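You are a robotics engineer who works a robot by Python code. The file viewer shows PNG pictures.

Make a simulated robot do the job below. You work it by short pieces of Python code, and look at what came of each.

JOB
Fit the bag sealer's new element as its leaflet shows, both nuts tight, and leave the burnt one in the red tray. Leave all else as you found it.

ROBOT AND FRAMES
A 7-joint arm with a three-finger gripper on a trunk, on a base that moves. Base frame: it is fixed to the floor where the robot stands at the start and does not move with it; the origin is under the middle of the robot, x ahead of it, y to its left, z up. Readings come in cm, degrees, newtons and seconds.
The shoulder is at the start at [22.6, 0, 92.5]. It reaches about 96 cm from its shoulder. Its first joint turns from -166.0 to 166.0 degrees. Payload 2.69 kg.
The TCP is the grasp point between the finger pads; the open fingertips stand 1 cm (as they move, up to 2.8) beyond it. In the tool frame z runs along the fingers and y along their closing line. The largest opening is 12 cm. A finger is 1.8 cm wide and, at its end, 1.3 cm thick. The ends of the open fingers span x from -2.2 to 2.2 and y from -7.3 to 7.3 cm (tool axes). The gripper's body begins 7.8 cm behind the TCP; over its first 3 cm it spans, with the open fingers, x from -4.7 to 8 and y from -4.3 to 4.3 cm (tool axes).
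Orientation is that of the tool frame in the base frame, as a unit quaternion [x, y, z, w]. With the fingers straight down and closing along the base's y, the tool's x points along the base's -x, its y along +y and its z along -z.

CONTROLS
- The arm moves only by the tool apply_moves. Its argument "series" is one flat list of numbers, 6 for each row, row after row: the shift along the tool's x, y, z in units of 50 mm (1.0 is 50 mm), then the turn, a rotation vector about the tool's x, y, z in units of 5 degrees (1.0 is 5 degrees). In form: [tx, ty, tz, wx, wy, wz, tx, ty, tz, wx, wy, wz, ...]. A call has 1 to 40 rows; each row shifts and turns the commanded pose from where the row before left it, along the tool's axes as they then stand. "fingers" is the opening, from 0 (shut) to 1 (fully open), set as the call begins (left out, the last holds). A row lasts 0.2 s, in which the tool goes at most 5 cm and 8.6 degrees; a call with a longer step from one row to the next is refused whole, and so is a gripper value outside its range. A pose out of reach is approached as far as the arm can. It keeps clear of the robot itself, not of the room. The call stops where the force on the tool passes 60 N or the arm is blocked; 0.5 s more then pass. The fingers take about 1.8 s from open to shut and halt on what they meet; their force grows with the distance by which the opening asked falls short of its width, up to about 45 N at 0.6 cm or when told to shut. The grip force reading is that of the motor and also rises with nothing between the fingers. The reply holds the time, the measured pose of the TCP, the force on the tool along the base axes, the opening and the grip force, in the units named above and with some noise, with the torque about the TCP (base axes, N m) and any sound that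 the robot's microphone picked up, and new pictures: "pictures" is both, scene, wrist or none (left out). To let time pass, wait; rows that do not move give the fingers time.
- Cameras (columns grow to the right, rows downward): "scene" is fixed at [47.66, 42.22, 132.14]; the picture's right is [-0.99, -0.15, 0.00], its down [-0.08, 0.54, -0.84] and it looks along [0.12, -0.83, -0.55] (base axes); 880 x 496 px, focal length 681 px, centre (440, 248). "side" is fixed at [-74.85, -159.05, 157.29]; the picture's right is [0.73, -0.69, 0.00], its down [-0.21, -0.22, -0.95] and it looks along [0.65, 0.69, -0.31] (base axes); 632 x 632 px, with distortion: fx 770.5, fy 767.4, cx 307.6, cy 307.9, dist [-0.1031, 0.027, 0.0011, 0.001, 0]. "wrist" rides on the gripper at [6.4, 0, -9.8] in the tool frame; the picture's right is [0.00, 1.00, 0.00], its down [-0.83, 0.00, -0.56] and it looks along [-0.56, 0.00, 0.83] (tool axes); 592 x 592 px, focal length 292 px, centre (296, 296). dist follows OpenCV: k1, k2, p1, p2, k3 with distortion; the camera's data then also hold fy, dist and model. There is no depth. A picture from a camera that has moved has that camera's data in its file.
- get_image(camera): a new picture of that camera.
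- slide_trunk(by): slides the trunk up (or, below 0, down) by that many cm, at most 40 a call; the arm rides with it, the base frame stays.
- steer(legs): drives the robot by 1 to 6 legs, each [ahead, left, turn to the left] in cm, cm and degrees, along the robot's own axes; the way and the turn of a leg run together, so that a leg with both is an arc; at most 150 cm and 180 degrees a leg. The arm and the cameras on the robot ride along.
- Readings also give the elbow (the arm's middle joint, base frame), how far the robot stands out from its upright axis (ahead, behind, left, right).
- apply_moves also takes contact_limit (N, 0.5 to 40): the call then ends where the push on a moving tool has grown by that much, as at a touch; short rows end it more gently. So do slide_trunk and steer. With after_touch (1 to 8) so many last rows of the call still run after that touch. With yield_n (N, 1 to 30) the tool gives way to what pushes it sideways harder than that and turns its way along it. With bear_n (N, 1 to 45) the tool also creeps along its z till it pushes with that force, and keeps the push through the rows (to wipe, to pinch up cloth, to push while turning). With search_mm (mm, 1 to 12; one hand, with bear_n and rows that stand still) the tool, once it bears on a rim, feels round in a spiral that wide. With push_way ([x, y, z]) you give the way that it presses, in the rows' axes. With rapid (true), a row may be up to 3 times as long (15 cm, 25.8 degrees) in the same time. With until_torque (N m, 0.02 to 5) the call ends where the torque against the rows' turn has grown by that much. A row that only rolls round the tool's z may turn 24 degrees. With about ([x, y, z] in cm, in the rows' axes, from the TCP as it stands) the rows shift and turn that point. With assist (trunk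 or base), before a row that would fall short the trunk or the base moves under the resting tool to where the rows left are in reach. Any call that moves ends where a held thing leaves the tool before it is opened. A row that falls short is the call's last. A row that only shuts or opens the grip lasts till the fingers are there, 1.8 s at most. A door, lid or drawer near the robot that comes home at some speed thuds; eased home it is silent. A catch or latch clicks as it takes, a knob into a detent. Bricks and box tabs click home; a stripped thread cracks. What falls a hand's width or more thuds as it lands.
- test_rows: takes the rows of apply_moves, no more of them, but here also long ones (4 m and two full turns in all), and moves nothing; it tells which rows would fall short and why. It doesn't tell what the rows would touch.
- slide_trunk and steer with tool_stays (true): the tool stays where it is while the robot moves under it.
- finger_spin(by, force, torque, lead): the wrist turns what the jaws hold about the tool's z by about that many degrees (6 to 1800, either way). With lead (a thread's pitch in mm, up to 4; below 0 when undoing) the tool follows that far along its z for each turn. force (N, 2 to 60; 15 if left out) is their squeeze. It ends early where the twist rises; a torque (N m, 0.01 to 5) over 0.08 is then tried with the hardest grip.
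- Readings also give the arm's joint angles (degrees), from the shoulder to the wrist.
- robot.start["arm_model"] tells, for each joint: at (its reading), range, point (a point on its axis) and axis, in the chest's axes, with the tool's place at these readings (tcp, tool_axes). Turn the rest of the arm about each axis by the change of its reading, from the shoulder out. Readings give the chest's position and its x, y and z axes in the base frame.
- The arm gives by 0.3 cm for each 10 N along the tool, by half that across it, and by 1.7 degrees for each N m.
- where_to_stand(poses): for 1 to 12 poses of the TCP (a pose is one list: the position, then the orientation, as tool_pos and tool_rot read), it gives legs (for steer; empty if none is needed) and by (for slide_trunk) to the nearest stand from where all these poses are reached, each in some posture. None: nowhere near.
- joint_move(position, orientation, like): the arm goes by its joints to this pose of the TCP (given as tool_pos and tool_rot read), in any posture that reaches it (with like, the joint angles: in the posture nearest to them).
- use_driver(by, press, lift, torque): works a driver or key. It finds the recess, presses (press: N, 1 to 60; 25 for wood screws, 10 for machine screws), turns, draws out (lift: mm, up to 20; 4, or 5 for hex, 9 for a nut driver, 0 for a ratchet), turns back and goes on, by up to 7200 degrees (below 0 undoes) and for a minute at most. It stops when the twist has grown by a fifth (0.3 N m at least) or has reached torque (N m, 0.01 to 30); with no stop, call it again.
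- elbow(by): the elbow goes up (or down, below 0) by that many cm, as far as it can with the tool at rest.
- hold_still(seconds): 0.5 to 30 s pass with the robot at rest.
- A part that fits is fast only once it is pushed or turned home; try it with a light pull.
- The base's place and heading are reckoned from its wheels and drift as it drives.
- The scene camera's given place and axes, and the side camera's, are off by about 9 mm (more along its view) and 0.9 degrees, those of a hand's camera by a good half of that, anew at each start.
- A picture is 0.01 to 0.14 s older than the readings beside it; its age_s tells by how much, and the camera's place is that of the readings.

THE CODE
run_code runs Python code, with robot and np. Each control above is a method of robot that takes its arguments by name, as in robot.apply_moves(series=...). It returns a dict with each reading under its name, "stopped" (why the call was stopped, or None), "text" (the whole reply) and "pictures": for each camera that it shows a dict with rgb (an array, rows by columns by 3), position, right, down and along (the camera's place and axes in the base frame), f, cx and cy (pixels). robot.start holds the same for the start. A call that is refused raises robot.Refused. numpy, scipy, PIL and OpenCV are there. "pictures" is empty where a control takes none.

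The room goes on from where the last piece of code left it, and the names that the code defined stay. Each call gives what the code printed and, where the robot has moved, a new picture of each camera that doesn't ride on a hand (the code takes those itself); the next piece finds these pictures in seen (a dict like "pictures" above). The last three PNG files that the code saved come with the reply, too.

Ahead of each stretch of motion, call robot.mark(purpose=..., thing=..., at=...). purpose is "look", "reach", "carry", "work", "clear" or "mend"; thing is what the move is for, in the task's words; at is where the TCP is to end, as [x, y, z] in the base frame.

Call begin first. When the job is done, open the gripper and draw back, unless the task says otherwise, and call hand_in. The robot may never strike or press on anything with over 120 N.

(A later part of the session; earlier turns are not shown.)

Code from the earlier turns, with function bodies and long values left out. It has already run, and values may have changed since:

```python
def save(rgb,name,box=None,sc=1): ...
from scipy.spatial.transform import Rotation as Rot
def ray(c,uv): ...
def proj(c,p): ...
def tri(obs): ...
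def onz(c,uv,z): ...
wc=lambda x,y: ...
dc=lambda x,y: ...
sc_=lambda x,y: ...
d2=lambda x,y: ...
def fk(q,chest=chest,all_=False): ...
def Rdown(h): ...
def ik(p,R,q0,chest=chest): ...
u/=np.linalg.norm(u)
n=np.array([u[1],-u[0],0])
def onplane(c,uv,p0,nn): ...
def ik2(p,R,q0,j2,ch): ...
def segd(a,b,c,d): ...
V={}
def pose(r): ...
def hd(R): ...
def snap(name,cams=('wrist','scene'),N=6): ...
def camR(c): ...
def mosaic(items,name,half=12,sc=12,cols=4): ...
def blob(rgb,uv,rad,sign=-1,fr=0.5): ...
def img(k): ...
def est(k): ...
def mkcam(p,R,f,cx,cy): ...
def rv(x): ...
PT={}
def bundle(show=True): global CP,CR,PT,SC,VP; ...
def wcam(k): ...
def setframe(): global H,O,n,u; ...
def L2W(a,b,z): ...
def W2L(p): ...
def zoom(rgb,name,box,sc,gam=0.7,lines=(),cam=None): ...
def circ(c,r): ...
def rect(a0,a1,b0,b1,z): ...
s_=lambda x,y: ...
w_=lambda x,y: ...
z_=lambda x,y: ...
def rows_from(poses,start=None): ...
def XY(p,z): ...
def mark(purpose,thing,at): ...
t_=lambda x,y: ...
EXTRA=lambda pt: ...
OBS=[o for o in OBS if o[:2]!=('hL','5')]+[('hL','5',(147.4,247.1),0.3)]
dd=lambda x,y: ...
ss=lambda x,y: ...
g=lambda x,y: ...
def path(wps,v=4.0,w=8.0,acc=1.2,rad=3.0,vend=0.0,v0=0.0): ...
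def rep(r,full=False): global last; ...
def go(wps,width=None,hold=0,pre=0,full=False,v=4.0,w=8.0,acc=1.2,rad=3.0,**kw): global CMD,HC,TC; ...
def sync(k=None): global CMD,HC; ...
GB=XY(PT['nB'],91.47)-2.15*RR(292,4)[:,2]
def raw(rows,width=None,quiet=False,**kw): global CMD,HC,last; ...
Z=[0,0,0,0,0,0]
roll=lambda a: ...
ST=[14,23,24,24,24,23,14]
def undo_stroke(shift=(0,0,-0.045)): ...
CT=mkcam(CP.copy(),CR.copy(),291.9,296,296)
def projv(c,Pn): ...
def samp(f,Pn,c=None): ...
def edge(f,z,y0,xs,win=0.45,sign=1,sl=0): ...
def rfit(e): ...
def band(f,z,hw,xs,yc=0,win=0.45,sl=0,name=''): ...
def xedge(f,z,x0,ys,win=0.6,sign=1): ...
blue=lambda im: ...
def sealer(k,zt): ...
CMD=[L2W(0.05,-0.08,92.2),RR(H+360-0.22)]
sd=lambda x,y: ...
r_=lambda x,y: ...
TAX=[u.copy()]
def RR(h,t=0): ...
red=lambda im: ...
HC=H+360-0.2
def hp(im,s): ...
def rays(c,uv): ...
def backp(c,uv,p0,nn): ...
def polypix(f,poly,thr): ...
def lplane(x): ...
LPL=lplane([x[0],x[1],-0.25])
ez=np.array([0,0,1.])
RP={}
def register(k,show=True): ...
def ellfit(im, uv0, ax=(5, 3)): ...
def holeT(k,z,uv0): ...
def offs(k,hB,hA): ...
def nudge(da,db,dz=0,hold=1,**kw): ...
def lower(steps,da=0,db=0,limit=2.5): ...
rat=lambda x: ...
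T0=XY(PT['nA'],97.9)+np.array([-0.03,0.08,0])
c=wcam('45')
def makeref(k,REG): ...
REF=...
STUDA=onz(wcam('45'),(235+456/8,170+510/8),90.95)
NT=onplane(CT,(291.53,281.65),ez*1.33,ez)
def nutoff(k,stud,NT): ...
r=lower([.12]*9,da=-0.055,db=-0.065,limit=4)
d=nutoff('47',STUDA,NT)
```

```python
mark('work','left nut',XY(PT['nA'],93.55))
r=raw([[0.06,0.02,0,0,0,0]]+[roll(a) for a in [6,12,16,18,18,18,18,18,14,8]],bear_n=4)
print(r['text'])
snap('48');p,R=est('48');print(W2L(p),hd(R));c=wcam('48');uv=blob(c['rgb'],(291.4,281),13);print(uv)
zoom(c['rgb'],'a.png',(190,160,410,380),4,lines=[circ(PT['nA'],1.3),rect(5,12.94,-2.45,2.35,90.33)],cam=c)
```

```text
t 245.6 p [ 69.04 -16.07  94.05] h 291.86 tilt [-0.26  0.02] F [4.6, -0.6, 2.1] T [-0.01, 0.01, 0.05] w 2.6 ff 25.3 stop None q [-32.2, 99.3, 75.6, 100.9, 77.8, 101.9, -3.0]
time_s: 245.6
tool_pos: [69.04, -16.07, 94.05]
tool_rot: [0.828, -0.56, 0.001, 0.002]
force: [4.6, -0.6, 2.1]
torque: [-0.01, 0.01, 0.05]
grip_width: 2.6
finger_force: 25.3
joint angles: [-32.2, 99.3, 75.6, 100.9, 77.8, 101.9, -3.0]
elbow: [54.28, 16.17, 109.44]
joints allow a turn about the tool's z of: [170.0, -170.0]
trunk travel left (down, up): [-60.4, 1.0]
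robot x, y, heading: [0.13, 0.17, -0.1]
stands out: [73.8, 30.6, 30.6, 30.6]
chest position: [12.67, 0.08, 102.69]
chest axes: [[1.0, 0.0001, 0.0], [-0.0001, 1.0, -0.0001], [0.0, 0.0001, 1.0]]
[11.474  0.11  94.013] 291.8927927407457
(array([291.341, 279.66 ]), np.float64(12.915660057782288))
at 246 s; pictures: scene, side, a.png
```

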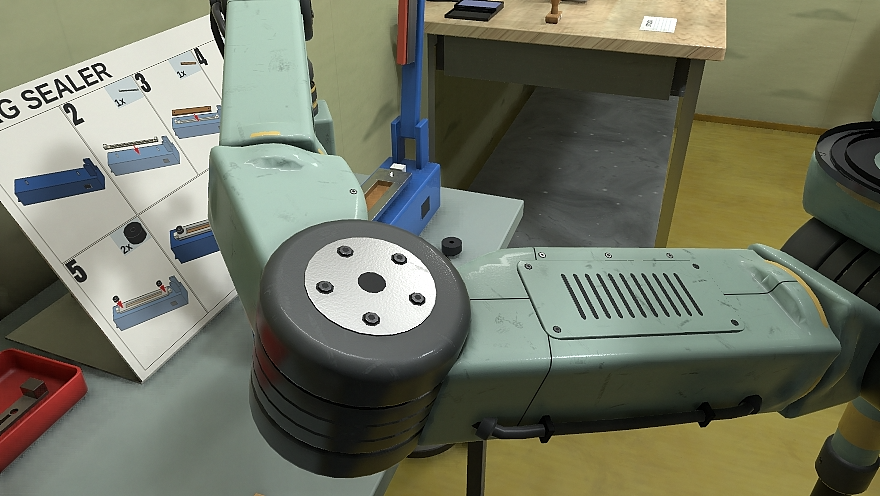

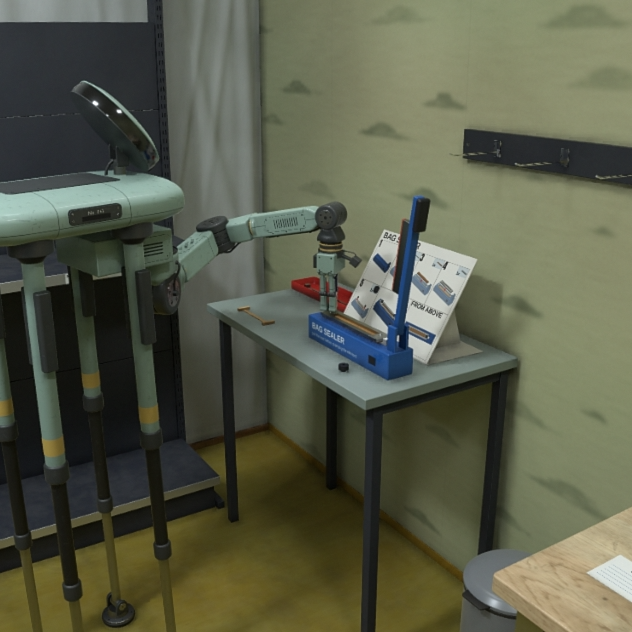

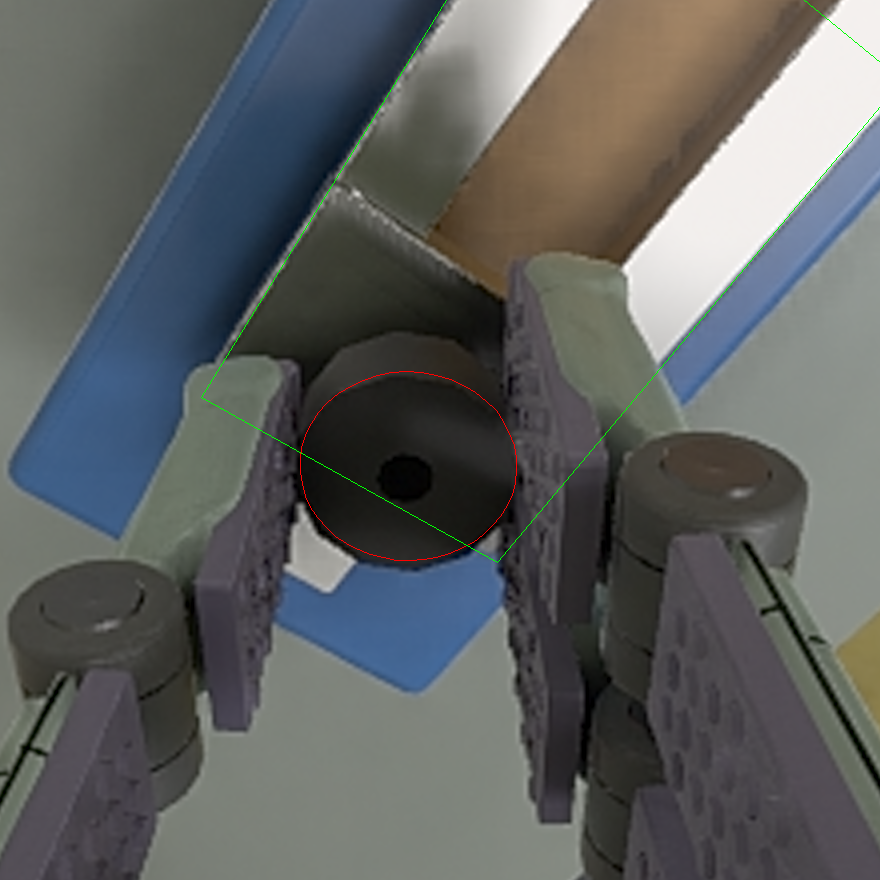

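```python
r=rep(robot.finger_spin(by=1800,force=15,torque=0.5,lead=1.0),True)
snap('49');p,R=est('49');print(W2L(p),hd(R));c=wcam('49');uv=blob(c['rgb'],proj(c,PT['nA']),13);print(uv,proj(c,PT['nA']))
zoom(c['rgb'],'a.png',(190,160,410,380),4,lines=[circ(PT['nA'],1.3),rect(5,12.94,-2.45,2.35,90.33)],cam=c)
```

```text
time_s: 312.3
tool_pos: [68.88, -15.99, 93.67]
tool_rot: [0.923, 0.384, -0.003, 0.001]
force: [0.3, 0.0, -0.6]
mean force: [-0.05, -0.13, -0.29]
torque: [-0.02, -0.03, 0.01]
grip_width: 3.87
finger_force: 0.0
joint angles: [-34.2, 123.7, 96.1, 101.1, 57.0, 78.8, -106.8]
elbow: [49.41, 13.99, 122.47]
trunk travel left (down, up): [-60.4, 1.0]
robot x, y, heading: [0.13, 0.17, -0.1]
stands out: [75.9, 30.6, 30.6, 30.6]
chest position: [12.66, 0.07, 102.69]
chest axes: [[1.0, 0.0, 0.0], [0.0, 1.0, 0.0], [0.0, 0.0, 1.0]]
fingers rolled: 1445.0
strokes: 12
stopped: the twist at the wrist rose to the torque asked for
[11.556 -0.019 93.607] 45.208411874596266
(array([291.125, 279.181]), np.float64(12.640081823167778)) [291.451 280.795]
at 312 s; pictures: scene, side, a.png
```

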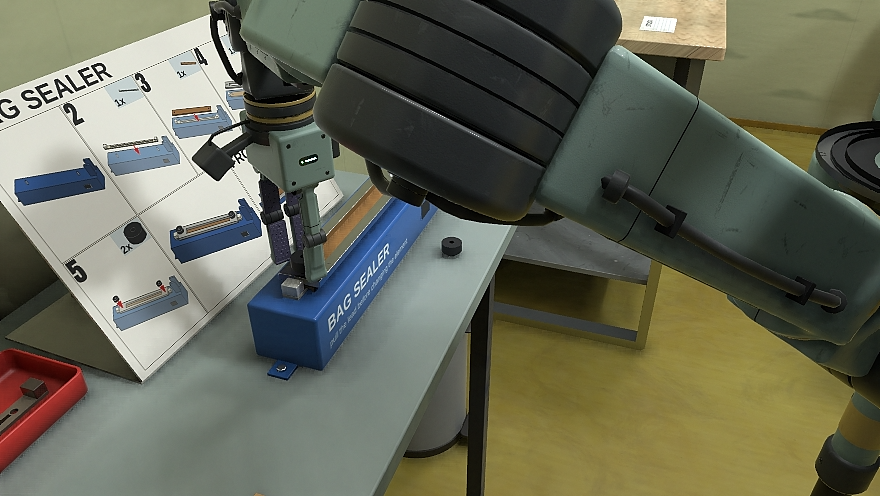

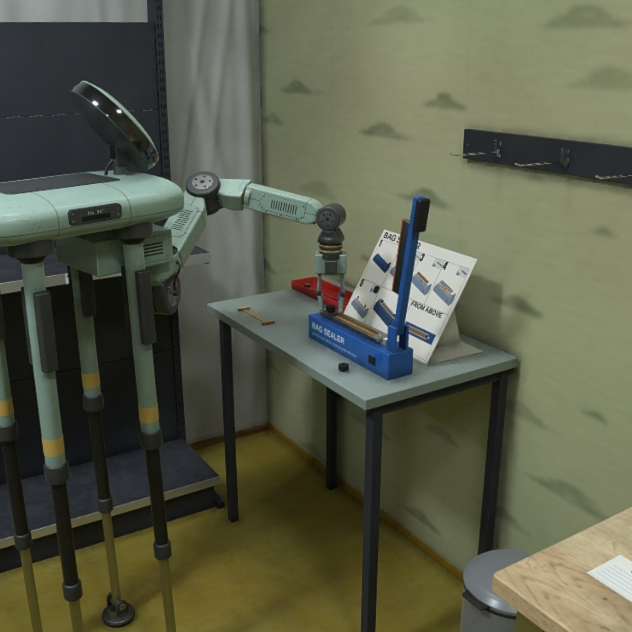

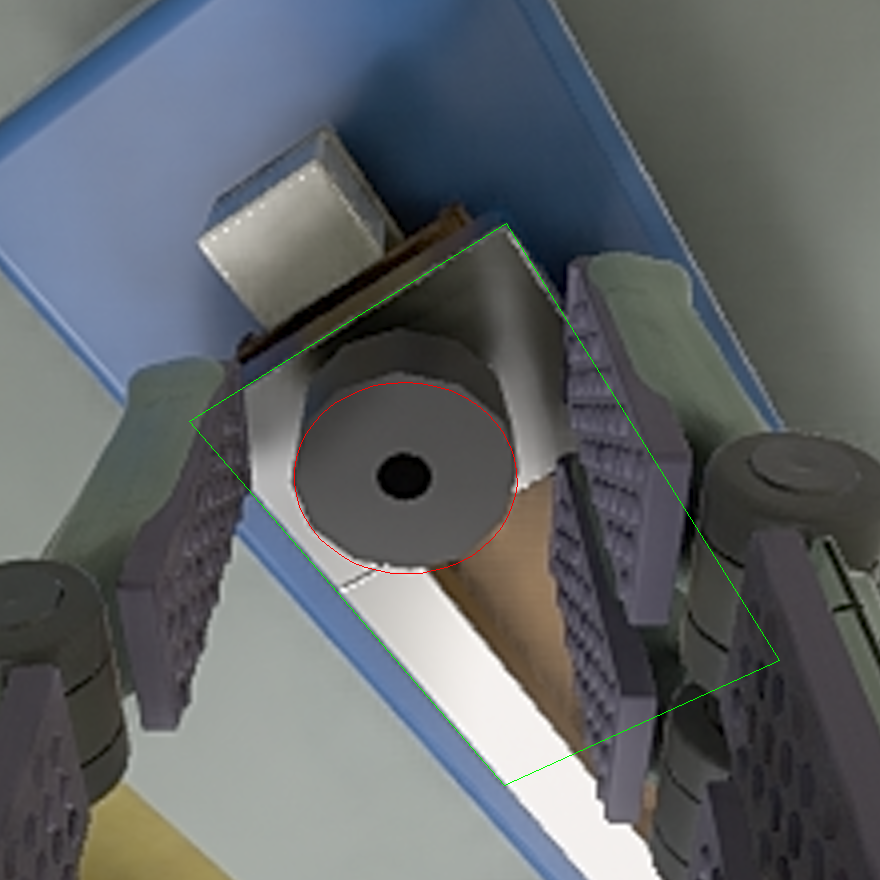

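```python
HC=405;TC=0;sync('49');TAX[0]=n.copy()
p,R=est('11');NBP=p+R@onplane(CT,(291.8,284.45),ez*1.17,ez);print(W2L(NBP))
HB=H+360-2;RB=RR(HB,5)
GBp=XY(NBP,83.2)-1.95*RB[:,2]-n*0.04
mark('clear','left nut',XY(CMD[0],97.5))
mark('reach','right nut',GBp)
go([(XY(CMD[0],97.8),HC+2,0),(XY(GBp,96.5),HB-3,5),(GBp,HB,5)],v=3.5,acc=0.6,rad=2.5,hold=1)
snap('50');p,R=est('50');print(W2L(p),W2L(GBp));c=wcam('50');uv,dia=blob(c['rgb'],proj(c,XY(NBP,83.78)),13);q=onz(c,uv,83.78);print(uv,dia,'knob centre in tool',R.T@(q-ez*0.6-p))
zoom(c['rgb'],'a.png',(190,160,410,380),4,lines=[circ(q,1.3)],cam=c)
S=V['50']['scene']['rgb'];print(blob(S,(303,256.4),4.5),[o for o in OBS if o[:2]==('nA','S')])
zoom(S,'b.png',(260,230,350,320),10)
```

```text
[-8.592 -9.374 83.74 ]
t 316.2 p [ 55.61 -33.82  85.26] h 76.17 tilt [-4.64 -0.03] F [-0.2, -0.4, 0.1] T [-0.01, 0.01, -0.01] w 3.87 ff 0.1 stop None q [-12.3, 109.2, 94.3, 111.0, 73.0, 74.7, -172.6]
   rows 18 local [-8.501 -9.38  85.107] err [ 0.018 -0.084 -0.036] dh -0.31 -0.22
[-8.482 -9.39  85.106] [-8.423 -9.414 85.143]
[289.215 281.719] 12.273555052896407 knob centre in tool [ 0.081 -0.057  1.925]
(array([303.138, 256.365]), np.float64(4.34508401809172)) [('nA', 'S', (np.float64(303.1258814102564), np.float64(256.3526175213675)), 0.3)]
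at 316 s; pictures: scene, side, a.png, b.png
```

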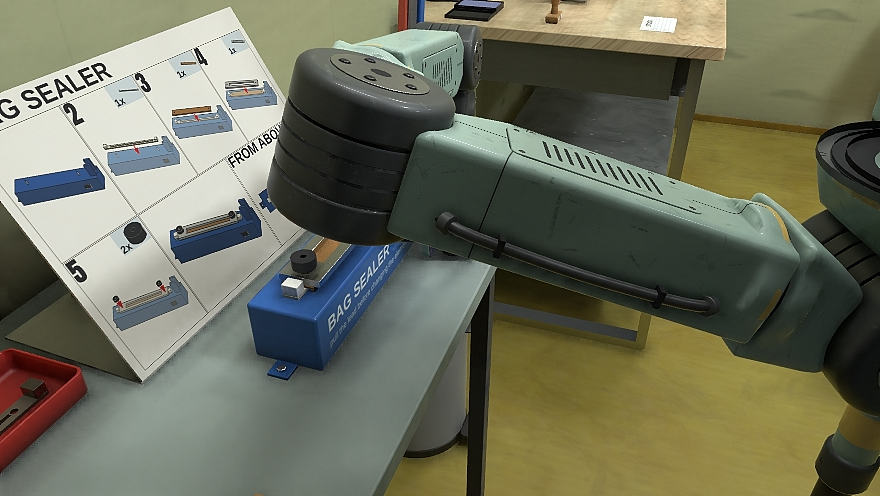

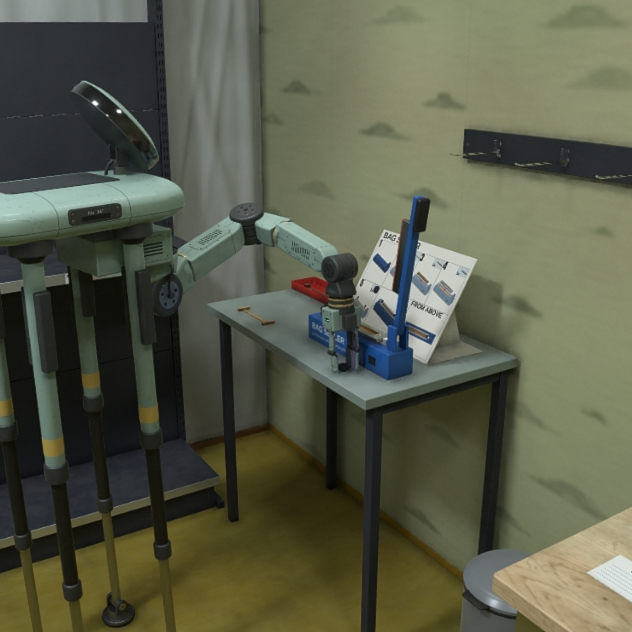

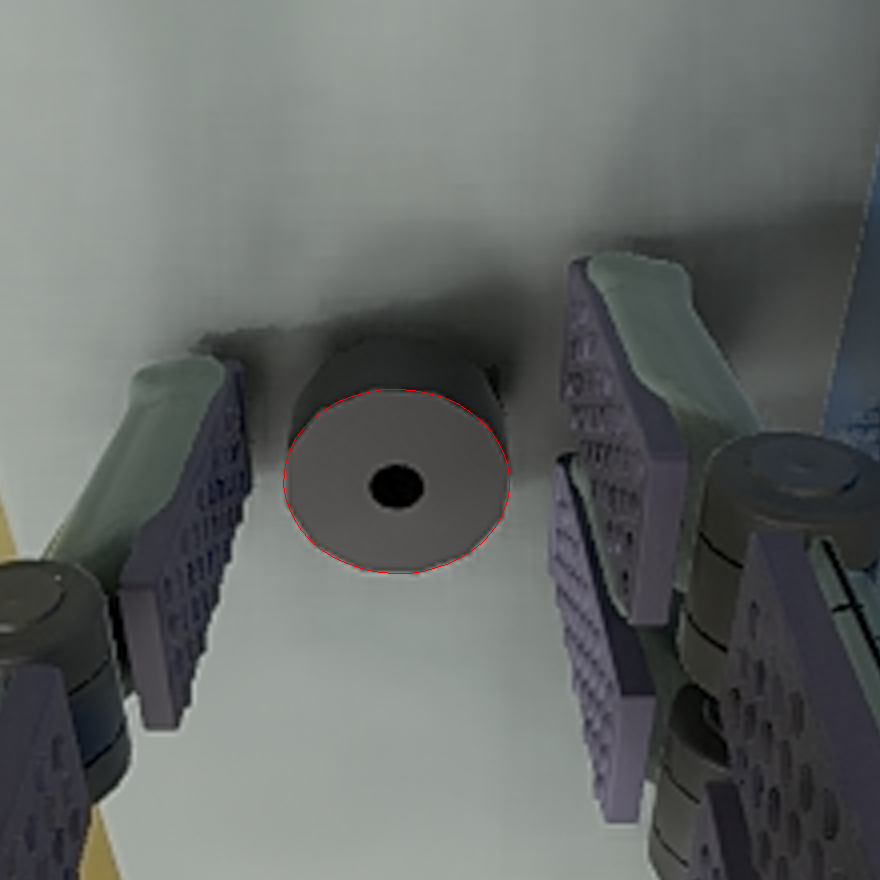

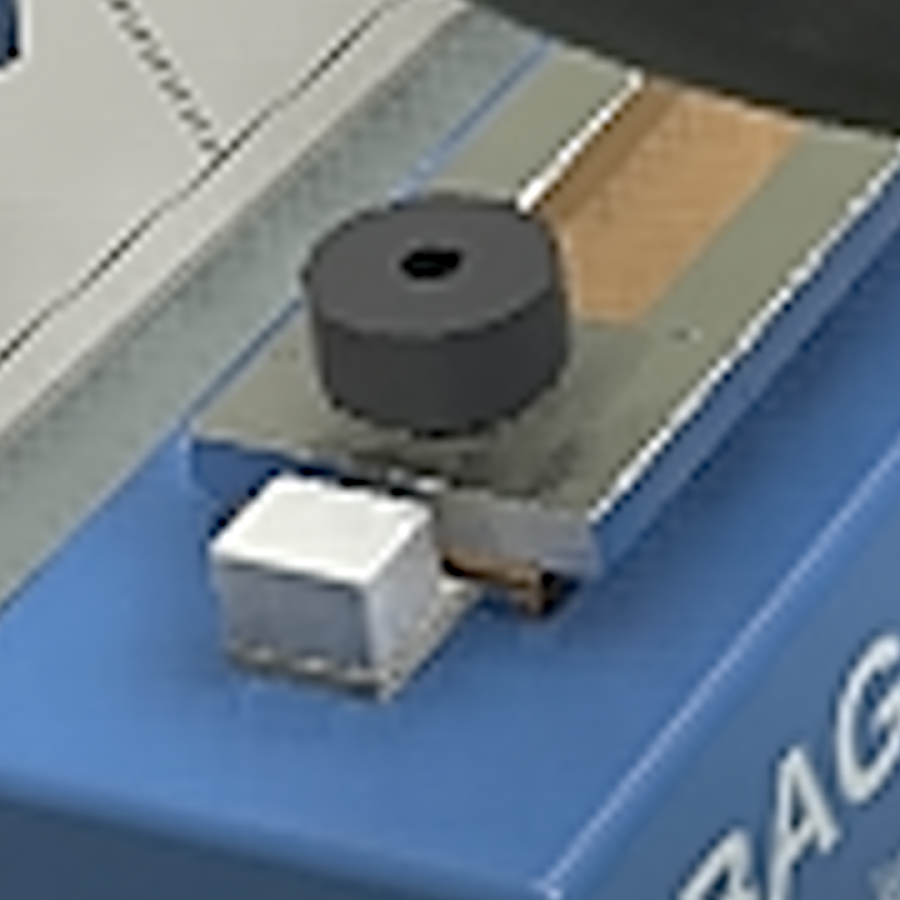

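```python
r=nudge(0.03,-0.08,0,hold=4,width=2.1)
snap('51',('wrist',));p,R=est('51');c=wcam('51');uv,dia=blob(c['rgb'],(291.4,282),13);q=onz(c,uv,83.78)
NTB=R.T@(q-p);AXB=R.T@(-ez);print(uv,NTB,AXB)
assert 2.5<r['grip_width']<2.7
base_t=NTB+1.8*AXB
T0=XY(PT['nB']-R@base_t,97.9)
mark('carry','right nut',XY(T0,94.1))
go([(XY(CMD[0],97.9),HC,5),(T0+np.array([0,0.05,0]),HC,5)],v=3.0,acc=0.6,rad=4,hold=1)
snap('52');print(W2L(est('52')[0]));c=wcam('52');print(blob(c['rgb'],(291.4,282),13))
p,R=est('52');top=p+R@NTB
zoom(c['rgb'],'a.png',(235,170,345,310),8,lines=[circ(XY(PT['nB'],90.98),.2),circ(XY(PT['nB'],90.33),.38),circ(top,1.3),circ(top-ez*1.25,1.3)],cam=c)
save(c['rgb'],'b.png',None,2)
```

```text
t 317.9 p [ 55.72 -33.68  85.06] h 76.17 tilt [-4.64 -0.03] F [-1.2, -0.6, -0.9] T [0.0, 0.0, -0.01] w 2.58 ff 26.0 stop None q [-12.5, 109.3, 94.3, 111.2, 72.9, 74.7, -172.6]
    mean force [0.1, -0.25, 0.18]
[291.177 283.154] [-0.013  0.036  1.275] [ 0.081 -0.003  0.997]
t 320.7 p [ 64.13 -38.59  97.8 ] h 76.17 tilt [-4.64 -0.03] F [-0.5, -0.3, -0.5] T [-0.02, 0.01, -0.01] w 2.58 ff 25.9 stop None q [-2.8, 111.9, 86.4, 82.6, 67.1, 91.6, -158.0]
   rows 13 local [-11.498  -0.115  97.777] err [-0.1   -0.143 -0.123] dh -0.31 -0.23
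[-11.506  -0.176  97.847]
(array([291.185, 283.161]), np.float64(12.24028122851485))
at 321 s; pictures: scene, side, a.png, b.png
```

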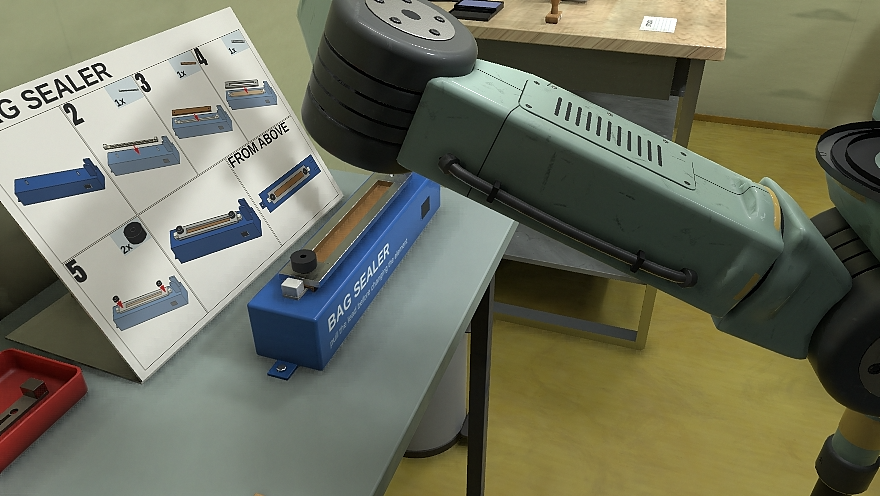

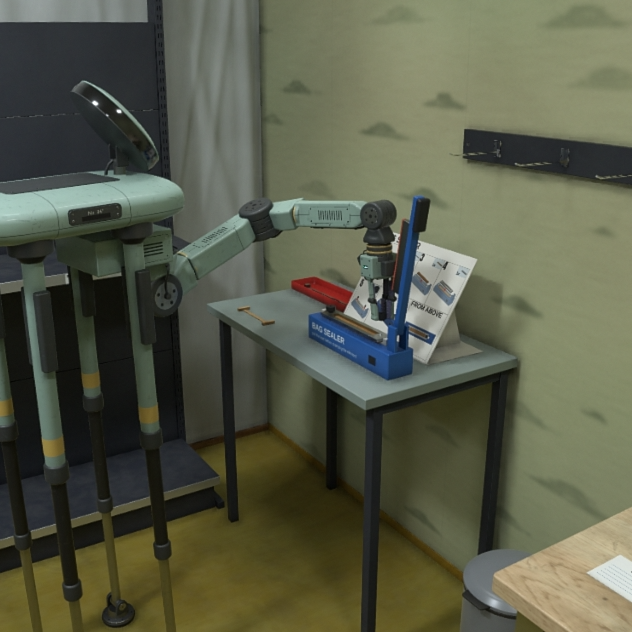

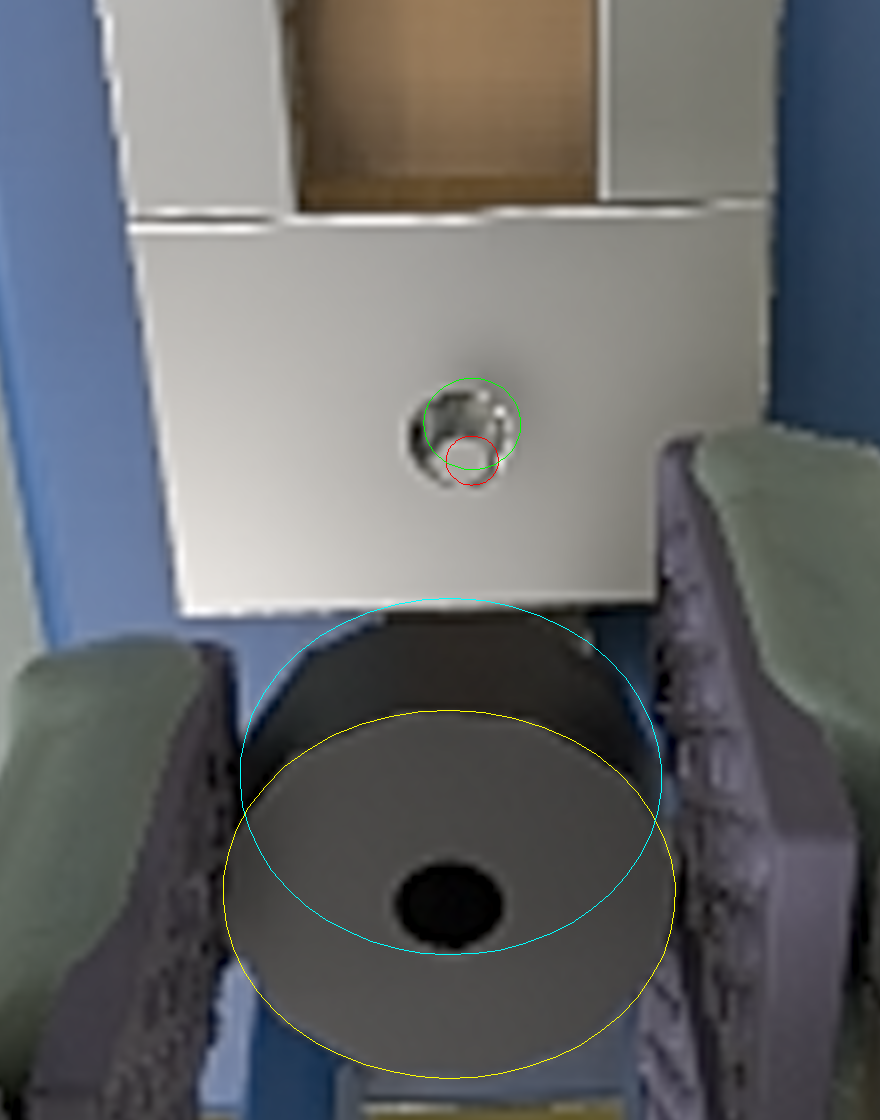

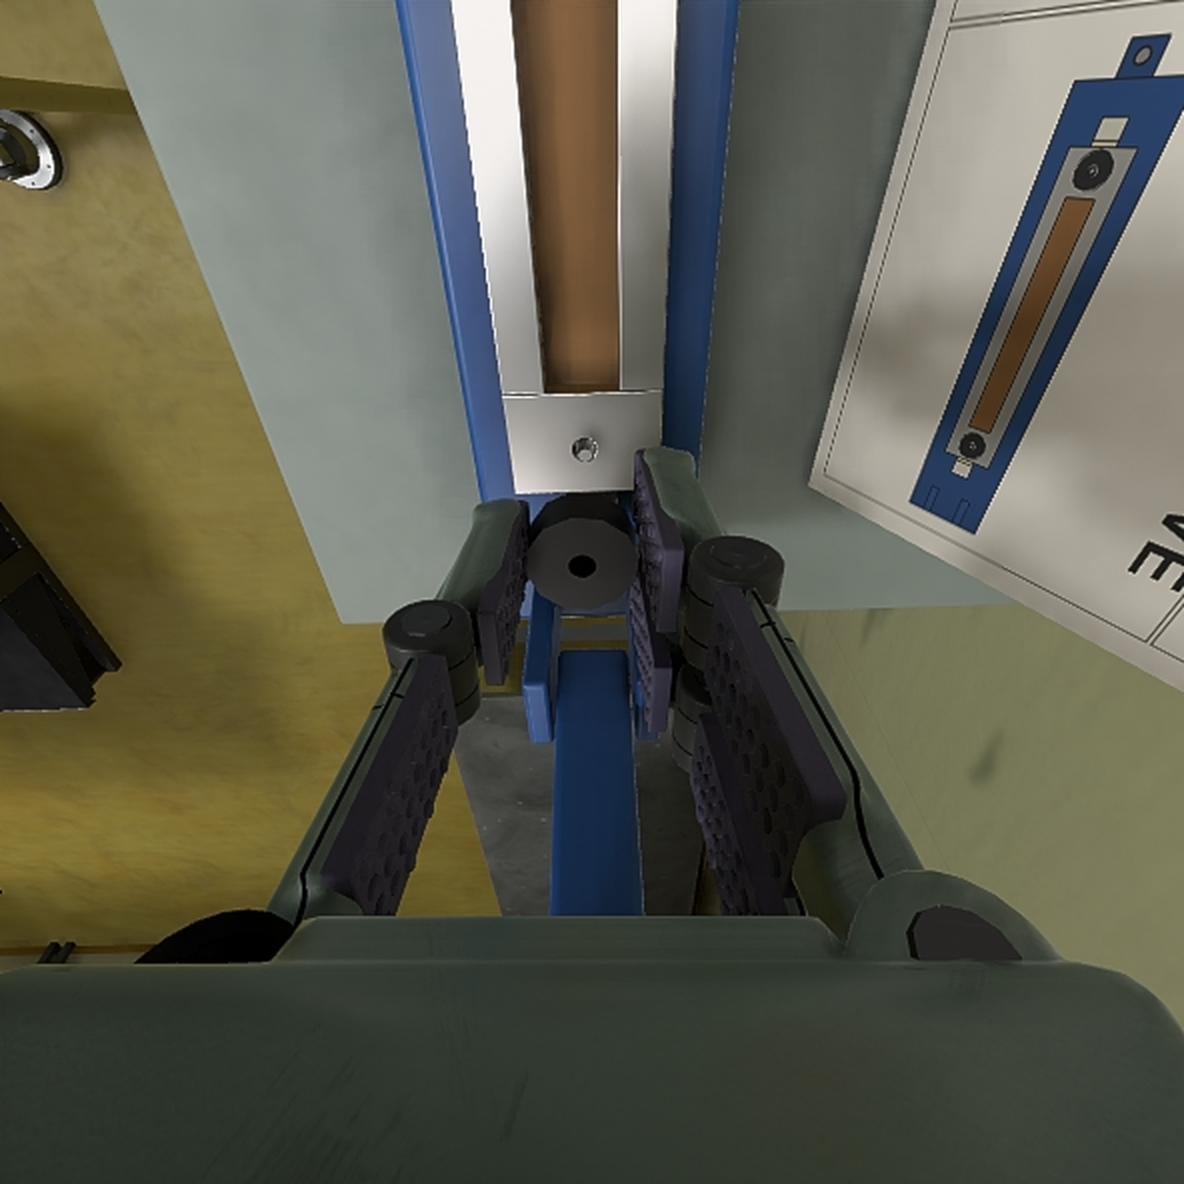

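```python
REF=makeref('52',[([(960,10),(1175,10),(1175,660),(830,475)],LPL,1.),([(388,10),(412,10),(480,430),(455,430)],(ez*88.7,ez),2.),([(725,10),(750,10),(720,380),(695,380)],(ez*88.7,ez),2.),
   ([(505,385),(535,385),(535,405),(505,405)],(ez*90.33,ez),2.),([(628,382),(655,382),(655,402),(628,402)],(ez*90.33,ez),2.),([(5,105),(70,105),(70,200),(5,200)],(ez*5,ez),1.),([(60,600),(125,660),(95,715),(60,715)],(ez*4,ez),1.)])
STUDB=onz(wcam('52'),(235+470/8,170+459/8),90.98);print(W2L(STUDB))
d=nutoff('52',STUDB,NTB)
go([(XY(CMD[0]-u*d[0]*0.8-n*d[1]*0.8,94.6),HC,5)],v=1.2,acc=0.3,hold=1)
snap('53');d=nutoff('53',STUDB,NTB)
```

```text
[-11.489  -0.018  90.98 ]
52 [-11.506  -0.176  97.847] h 76.27 tilt [-4.674  0.048] | read [-11.506  -0.176  97.847] 76.27 [-4.674  0.048] rms 0.000
nut base - stud tip [-0.136 -0.122  3.797]
t 322.4 p [ 64.26 -38.42  94.71] h 76.16 tilt [-4.62  0.13] F [0.6, -0.2, 0.3] T [-0.01, -0.02, -0.01] w 2.58 ff 26.5 stop None q [-3.6, 109.8, 88.4, 85.1, 68.9, 88.7, -158.6]
   rows 8 local [-11.282   0.009  94.583] err [-0.052 -0.044 -0.017] dh -0.31 -0.23
53 [-11.289   0.048  94.593] h 76.35 tilt [-4.599  0.037] | read [-11.238  -0.003  94.627] 76.29 [-4.664  0.106] rms 0.025
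nut base - stud tip [0.083 0.101 0.544]
at 322 s; pictures: scene, side
```

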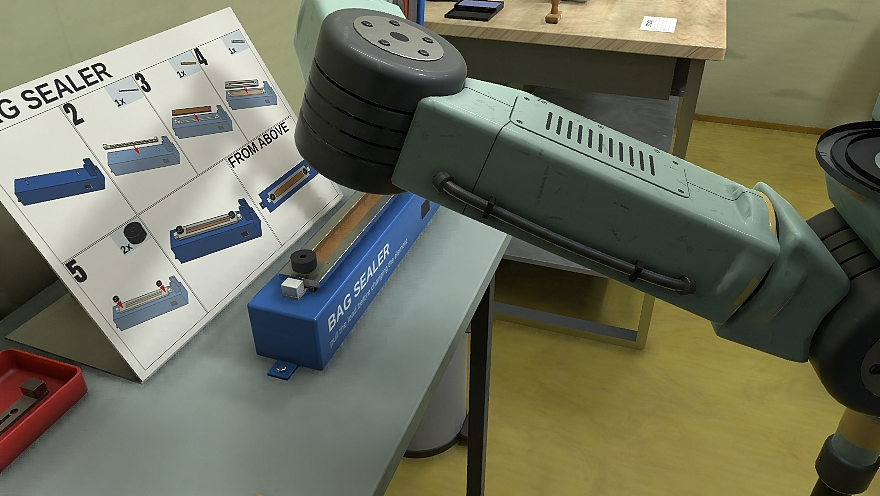

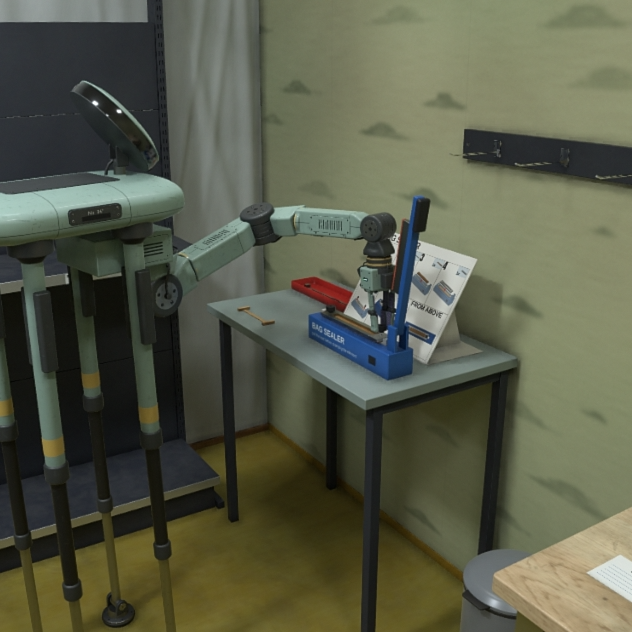

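```python
r=lower([.12]*9,da=-0.035,db=-0.045,limit=4)
snap('54');d=nutoff('54',STUDB,NTB);print(blob(V['54']['wrist']['rgb'],(291.4,283),13))
PAD=np.array([L2W(-16.15-(z-103.7)*0.155-da,b,z) for z in np.arange(103.7,112,0.3) for b in np.linspace(-.6,.6,7) for da in (0,.6,1.5,2.5)])
BOX=[((-2.65,2.65),(-4.3,4.3),(-13.8,-7.8)),((-4.7,-2.6),(-1.3,1.3),(-12.5,-8.5)),((5.2,8.8),(-1.5,1.5),(-13.5,-9.3))]
def clear(p,R):
    Q=(PAD-p)@R;out=[]
    for B in BOX:
        B=np.array(B);e=np.maximum(B[:,0]-Q,Q-B[:,1]);out.append((np.linalg.norm(np.maximum(e,0),axis=1)+np.minimum(e.max(1),0)).min())
    return min(out)
p0,R0=RP['54'];base_t=NTB+1.8*AXB;PV=p0+R0@base_t-u*d[0]*0.7-n*d[1]*0.7
ang=np.cumsum([0,4,7]+[8.2]*10+[6,3]);FS=[]
for a in ang:
    t=1.6*min(1,a/45);R=rv(-n*t)@rv([0,0,-a])@R0;FS.append((PV-R@base_t,R))
print([round(clear(*x),2) for x in FS])
print('earlier strokes',min(clear(GB,RR(h,4)) for h in range(292,439,3)))
```

```text
t 324.3 p [ 64.19 -38.42  94.  ] h 76.25 tilt [-4.78  0.15] F [0.1, 1.1, 0.6] T [-0.03, 0.0, -0.03] w 2.58 ff 26.1 stop stopped in row 7: the force on the tool changed by as much as was asked; the commanded pose now lies on the row's line, as far along as the tool got q [-3.9, 109.4, 88.8, 85.9, 69.2, 88.0, -159.0]
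54 [-11.247  -0.113  93.854] h 76.39 tilt [-4.66  0.02] | read [-11.238  -0.118  93.925] 76.37 [-4.735  0.073] rms 0.030
nut base - stud tip [ 0.123 -0.059 -0.196]
(array([290.882, 282.602]), np.float64(12.271123442163699))
[np.float64(0.87), np.float64(0.84), np.float64(0.81), np.float64(0.86), np.float64(1.03), np.float64(1.45), np.float64(1.3), np.float64(0.74), np.float64(0.5), np.float64(0.49), np.float64(0.62), np.float64(0.79), np.float64(0.75), np.float64(0.61), np.float64(0.52)]
earlier strokes 0.44043300169098437
at 324 s; pictures: scene, side
```

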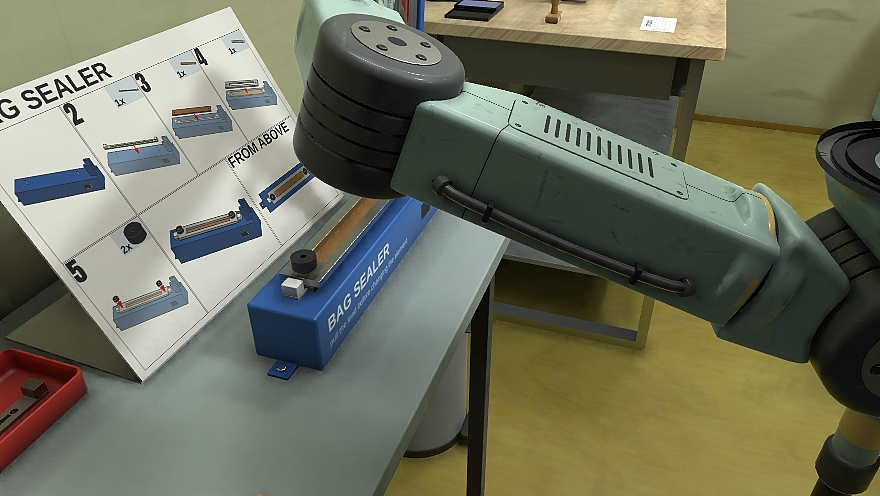

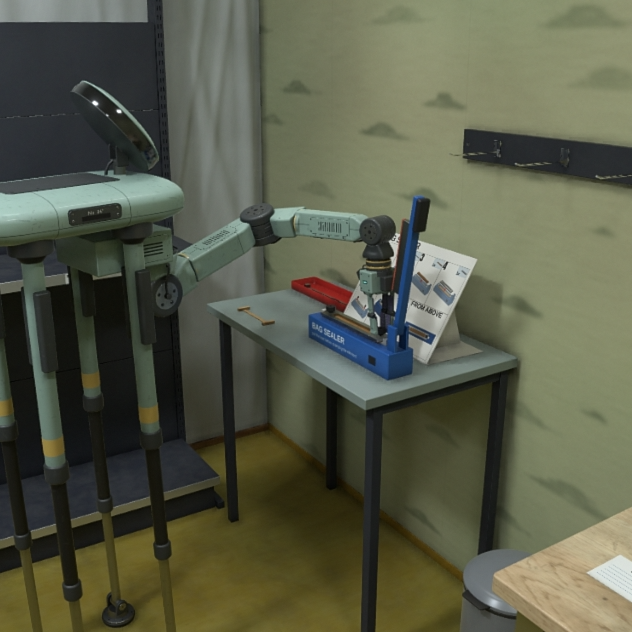

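```python
PV=p0+R0@base_t-u*d[0]*0.5-n*d[1]*0.5;FS=[]
for a in ang:
    t=1.6*min(1,a/45);R=rv(-n*t)@rv([0,0,-a])@R0;FS.append((PV-R@base_t,R))
mark('work','right nut',GB)
r=rep(robot.apply_moves(series=rows_from(FS[1:],start=(p0,R0)),bear_n=4))
CMD=[FS[-1][0].copy(),FS[-1][1].copy()];HC=hd(CMD[1]);print(HC,CMD[0],np.degrees([CMD[1][:,2]@u,CMD[1][:,2]@n]))
snap('55',('wrist',));print(blob(V['55']['wrist']['rgb'],(291.4,283),13))
assert not r['stopped']
r=nudge(0,0,0.33,hold=3)
snap('56',('wrist',));c=wcam('56');print(blob(c['rgb'],(291.4,283),13),W2L(est('55')[0]),W2L(est('56')[0]))
zoom(c['rgb'],'a.png',(190,160,410,380),4,lines=[circ(PT['nB']+ez*.4,1.3)],cam=c)
```

```text
t 327.6 p [ 64.39 -38.67  93.85] h 334.37 tilt [-0.82 -4.37] F [4.4, -4.1, 4.4] T [0.13, -0.23, 0.04] w 2.62 ff 26.5 stop None q [1.0, 102.8, 83.1, 78.7, 74.1, 99.7, -56.5]
334.2668538136805 [ 64.349 -38.479  93.853] [-0.645 -4.563]
(array([291.427, 282.278]), np.float64(12.158743675416645))
t 328.5 p [ 64.39 -38.66  93.85] h 334.25 tilt [-1.05 -4.38] F [3.2, -3.2, -4.1] T [-0.04, -0.07, -0.02] w 2.62 ff 26.3 stop None q [0.9, 102.9, 83.1, 78.9, 74.1, 99.6, -56.5]
    mean force [3.22, -3.06, -4.04]
(array([291.462, 282.231]), np.float64(12.134995306788387)) [-11.467   0.152  93.891] [-11.458   0.14   93.912]
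at 329 s; pictures: scene, side, a.png
```

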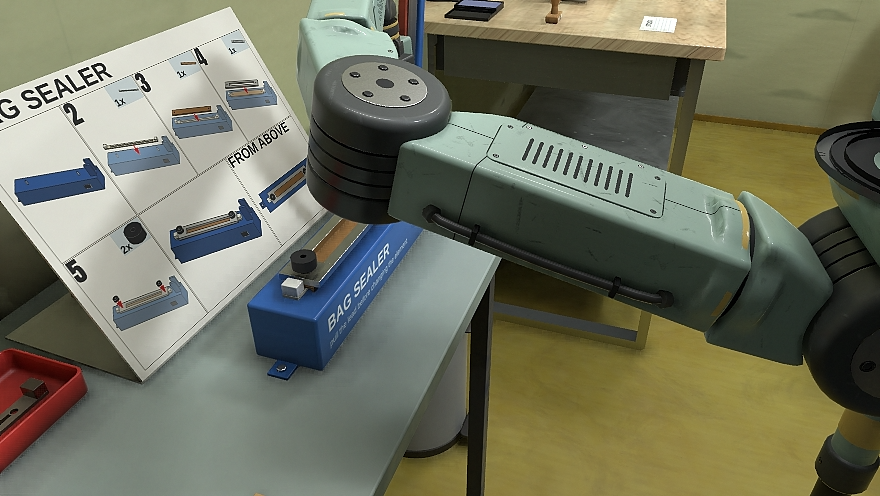

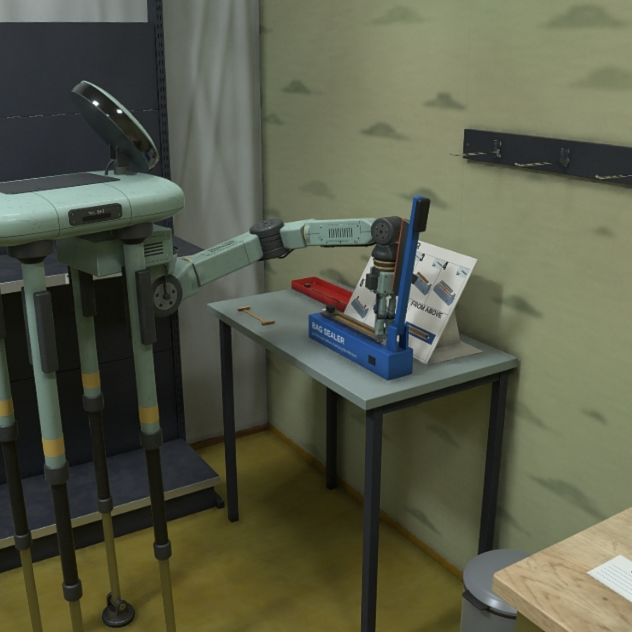

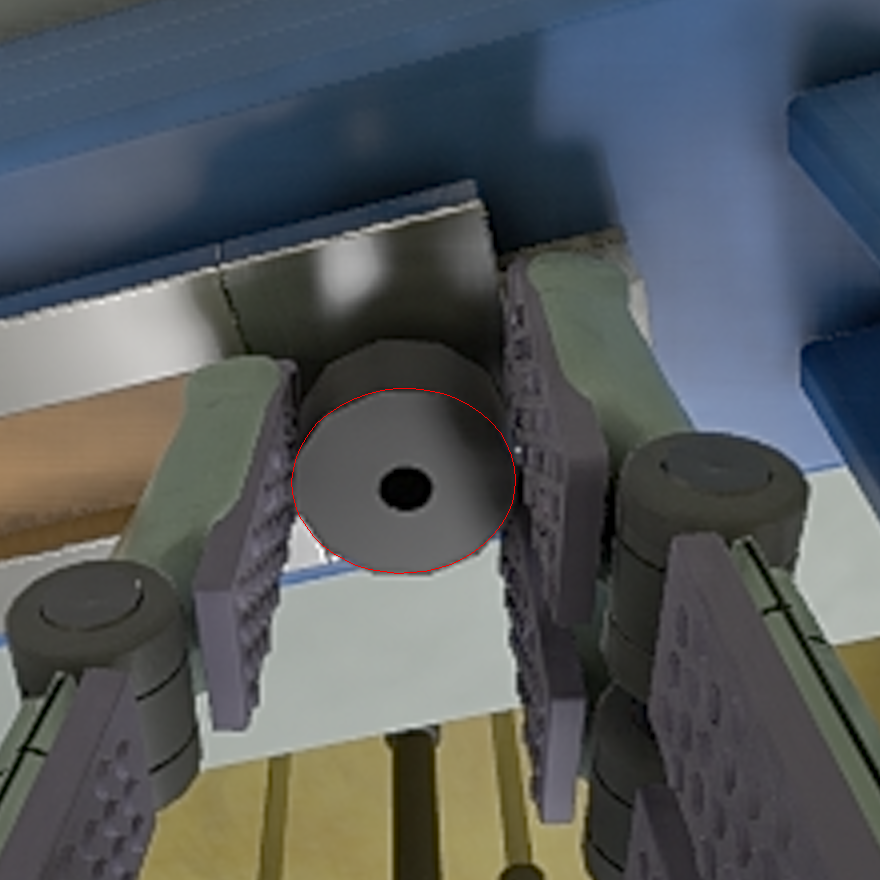

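```python
p,R=est('56');CMD=[p+np.array([-0.05,0.045,0.12]),R]
Rt=RR(H+360,4);Pt=np.array([64.22,-38.50,93.98])
h0=hd(R);E0=Rot.from_matrix(R@Rdown(h0).T).as_rotvec();E1=Rot.from_matrix(Rt@Rdown(H).T).as_rotvec()
fr=np.cumsum([4,7]+[8.2]*10+[7,4]);fr=fr/fr[-1];BK=[]
for f in fr:
    g=min(1,f*2.2);BK.append((CMD[0]+(Pt-CMD[0])*g,Rot.from_rotvec(E0+(E1-E0)*g).as_matrix()@Rdown(h0+(H+360-h0)*f)))
cl=[round(float(clear(*x)),2) for x in BK];print(cl);assert min(cl)>0.35
r=rep(robot.apply_moves(series=[0.0]*6+rows_from(BK),fingers=3.6/12));assert not r['stopped']
CMD=[Pt.copy(),Rt.copy()];HC=H+360;TC=4;turned=102
def fwd(steps=ST,**kw):
    global turned
    r=raw([Z]+[roll(a) for a in steps],width=2.35,**kw)
    h=hd(pose(r)[1]);h=h+360 if h<200 else h;turned+=H+360-h
    c=robot.get_image(camera='wrist')['pictures']['wrist'];print('   turned %.0f'%turned,blob(c['rgb'],(291,281),13)[0])
    assert h>288
    return r
def back(shift=(0,0,0.041)):
    r=raw([Z]+[roll(-a) for a in ST]+[list(shift)+[0,0,0]],width=3.5,quiet=True)
    assert not r['stopped'] and 76<hd(pose(r)[1])<81,r['text']
r=fwd()
for i in range(3):
    if r['stopped'] or r['torque'][2]>0.12: break
    back();r=fwd()
snap('57',('wrist',));c=wcam('57');print(W2L(est('57')[0]))
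zoom(c['rgb'],'a.png',(190,160,410,380),4,lines=[circ(PT['nB']+ez*.22,1.3)],cam=c)
```

```text
[0.59, 0.71, 0.7, 0.56, 0.35, 0.35, 0.43, 0.82, 1.39, 0.81, 0.57, 0.58, 0.68, 0.74]
Traceback (most recent call last):
  File "code75", line 8, in <module>
    cl=[round(float(clear(*x)),2) for x in BK];print(cl);assert min(cl)>0.35
                                                                ^^^^^^^^^^^^
AssertionError
at 329 s; pictures: none, as the robot has not moved
```

```python
BK=[]
for f in fr:
    g=min(1,f*3);g2=f;BK.append((CMD[0]+(Pt-CMD[0])*g,Rot.from_rotvec(E0*(1-g2)+E1*g).as_matrix()@Rdown(h0+(H+360-h0)*f)))
cl=[round(float(clear(*x)),2) for x in BK];print(cl);assert min(cl)>0.45
rows=rows_from(BK);print(np.linalg.norm(np.array(rows).reshape(-1,6)[:,3:],axis=1).max()*5)
r=rep(robot.apply_moves(series=[0.0]*6+rows,fingers=3.6/12));assert not r['stopped']
CMD=[Pt.copy(),Rt.copy()];HC=H+360;TC=4;turned=102
pp,RRr=pose(r);assert np.degrees(RRr[:,2]@u)<-3.5 and np.linalg.norm(pp-Pt)<0.3
def fwd(steps=ST,**kw):
    global turned
    r=raw([Z]+[roll(a) for a in steps],width=2.35,**kw)
    h=hd(pose(r)[1]);h=h+360 if h<200 else h;turned+=H+360-h
    c=robot.get_image(camera='wrist')['pictures']['wrist'];print('   turned %.0f'%turned,blob(c['rgb'],(291,281),13)[0])
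    assert h>288
    return r
def back(shift=(0,0,0.041)):
    r=raw([Z]+[roll(-a) for a in ST]+[list(shift)+[0,0,0]],width=3.5,quiet=True)
    assert not r['stopped'] and 76<hd(pose(r)[1])<81,r['text']
r=fwd()
for i in range(3):
    if r['stopped'] or r['torque'][2]>0.12: break
    back();r=fwd()
snap('57',('wrist',));c=wcam('57');print(W2L(est('57')[0]))
zoom(c['rgb'],'a.png',(190,160,410,380),4,lines=[circ(PT['nB']+ez*.22,1.3)],cam=c)
```

```text
[0.62, 0.8, 0.83, 0.71, 0.57, 0.48, 0.57, 1.08, 1.27, 0.76, 0.6, 0.59, 0.69, 0.74]
8.225003566958106
t 333.1 p [ 64.21 -38.5   94.05] h 78.15 tilt [-3.84 -0.19] F [-0.6, 0.6, -0.5] T [-0.01, 0.03, 0.01] w 3.62 ff 0.1 stop None q [-2.9, 110.8, 90.4, 84.9, 67.8, 87.8, -160.3]
t 336.1 p [ 64.31 -38.5   94.09] h 292.42 tilt [-3.63 -0.5 ] F [-0.4, 0.1, -1.8] T [0.04, -0.03, -0.04] w 2.63 ff 13.5 stop None q [-2.0, 101.3, 80.3, 84.5, 77.9, 97.2, -17.0]
   turned 248 [292.065 278.14 ]
t 341.8 p [ 64.27 -38.49  94.18] h 292.33 tilt [-3.82 -0.33] F [0.7, -0.3, 1.8] T [0.02, 0.01, -0.03] w 2.63 ff 12.1 stop None q [-2.2, 101.4, 80.4, 84.6, 77.7, 96.8, -16.9]
   turned 394 [292.114 276.477]
t 346.4 p [ 64.26 -38.49  93.91] h 292.18 tilt [-4.12 -0.21] F [0.0, -3.6, 0.5] T [0.03, -0.04, 0.01] w 2.61 ff 13.1 stop None q [-2.4, 101.3, 80.3, 85.0, 78.1, 96.6, -16.9]
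   turned 540 [292.186 278.4  ]
t 351.8 p [ 64.26 -38.52  93.92] h 292.17 tilt [-3.72 -0.3 ] F [-0.4, -0.1, -0.5] T [0.06, -0.04, -0.03] w 2.64 ff 12.8 stop None q [-2.0, 101.0, 80.2, 84.6, 78.3, 97.1, -16.9]
   turned 687 [291.931 278.121]
[-11.374   0.005  93.87 ]
at 352 s; pictures: scene, side, a.png
```

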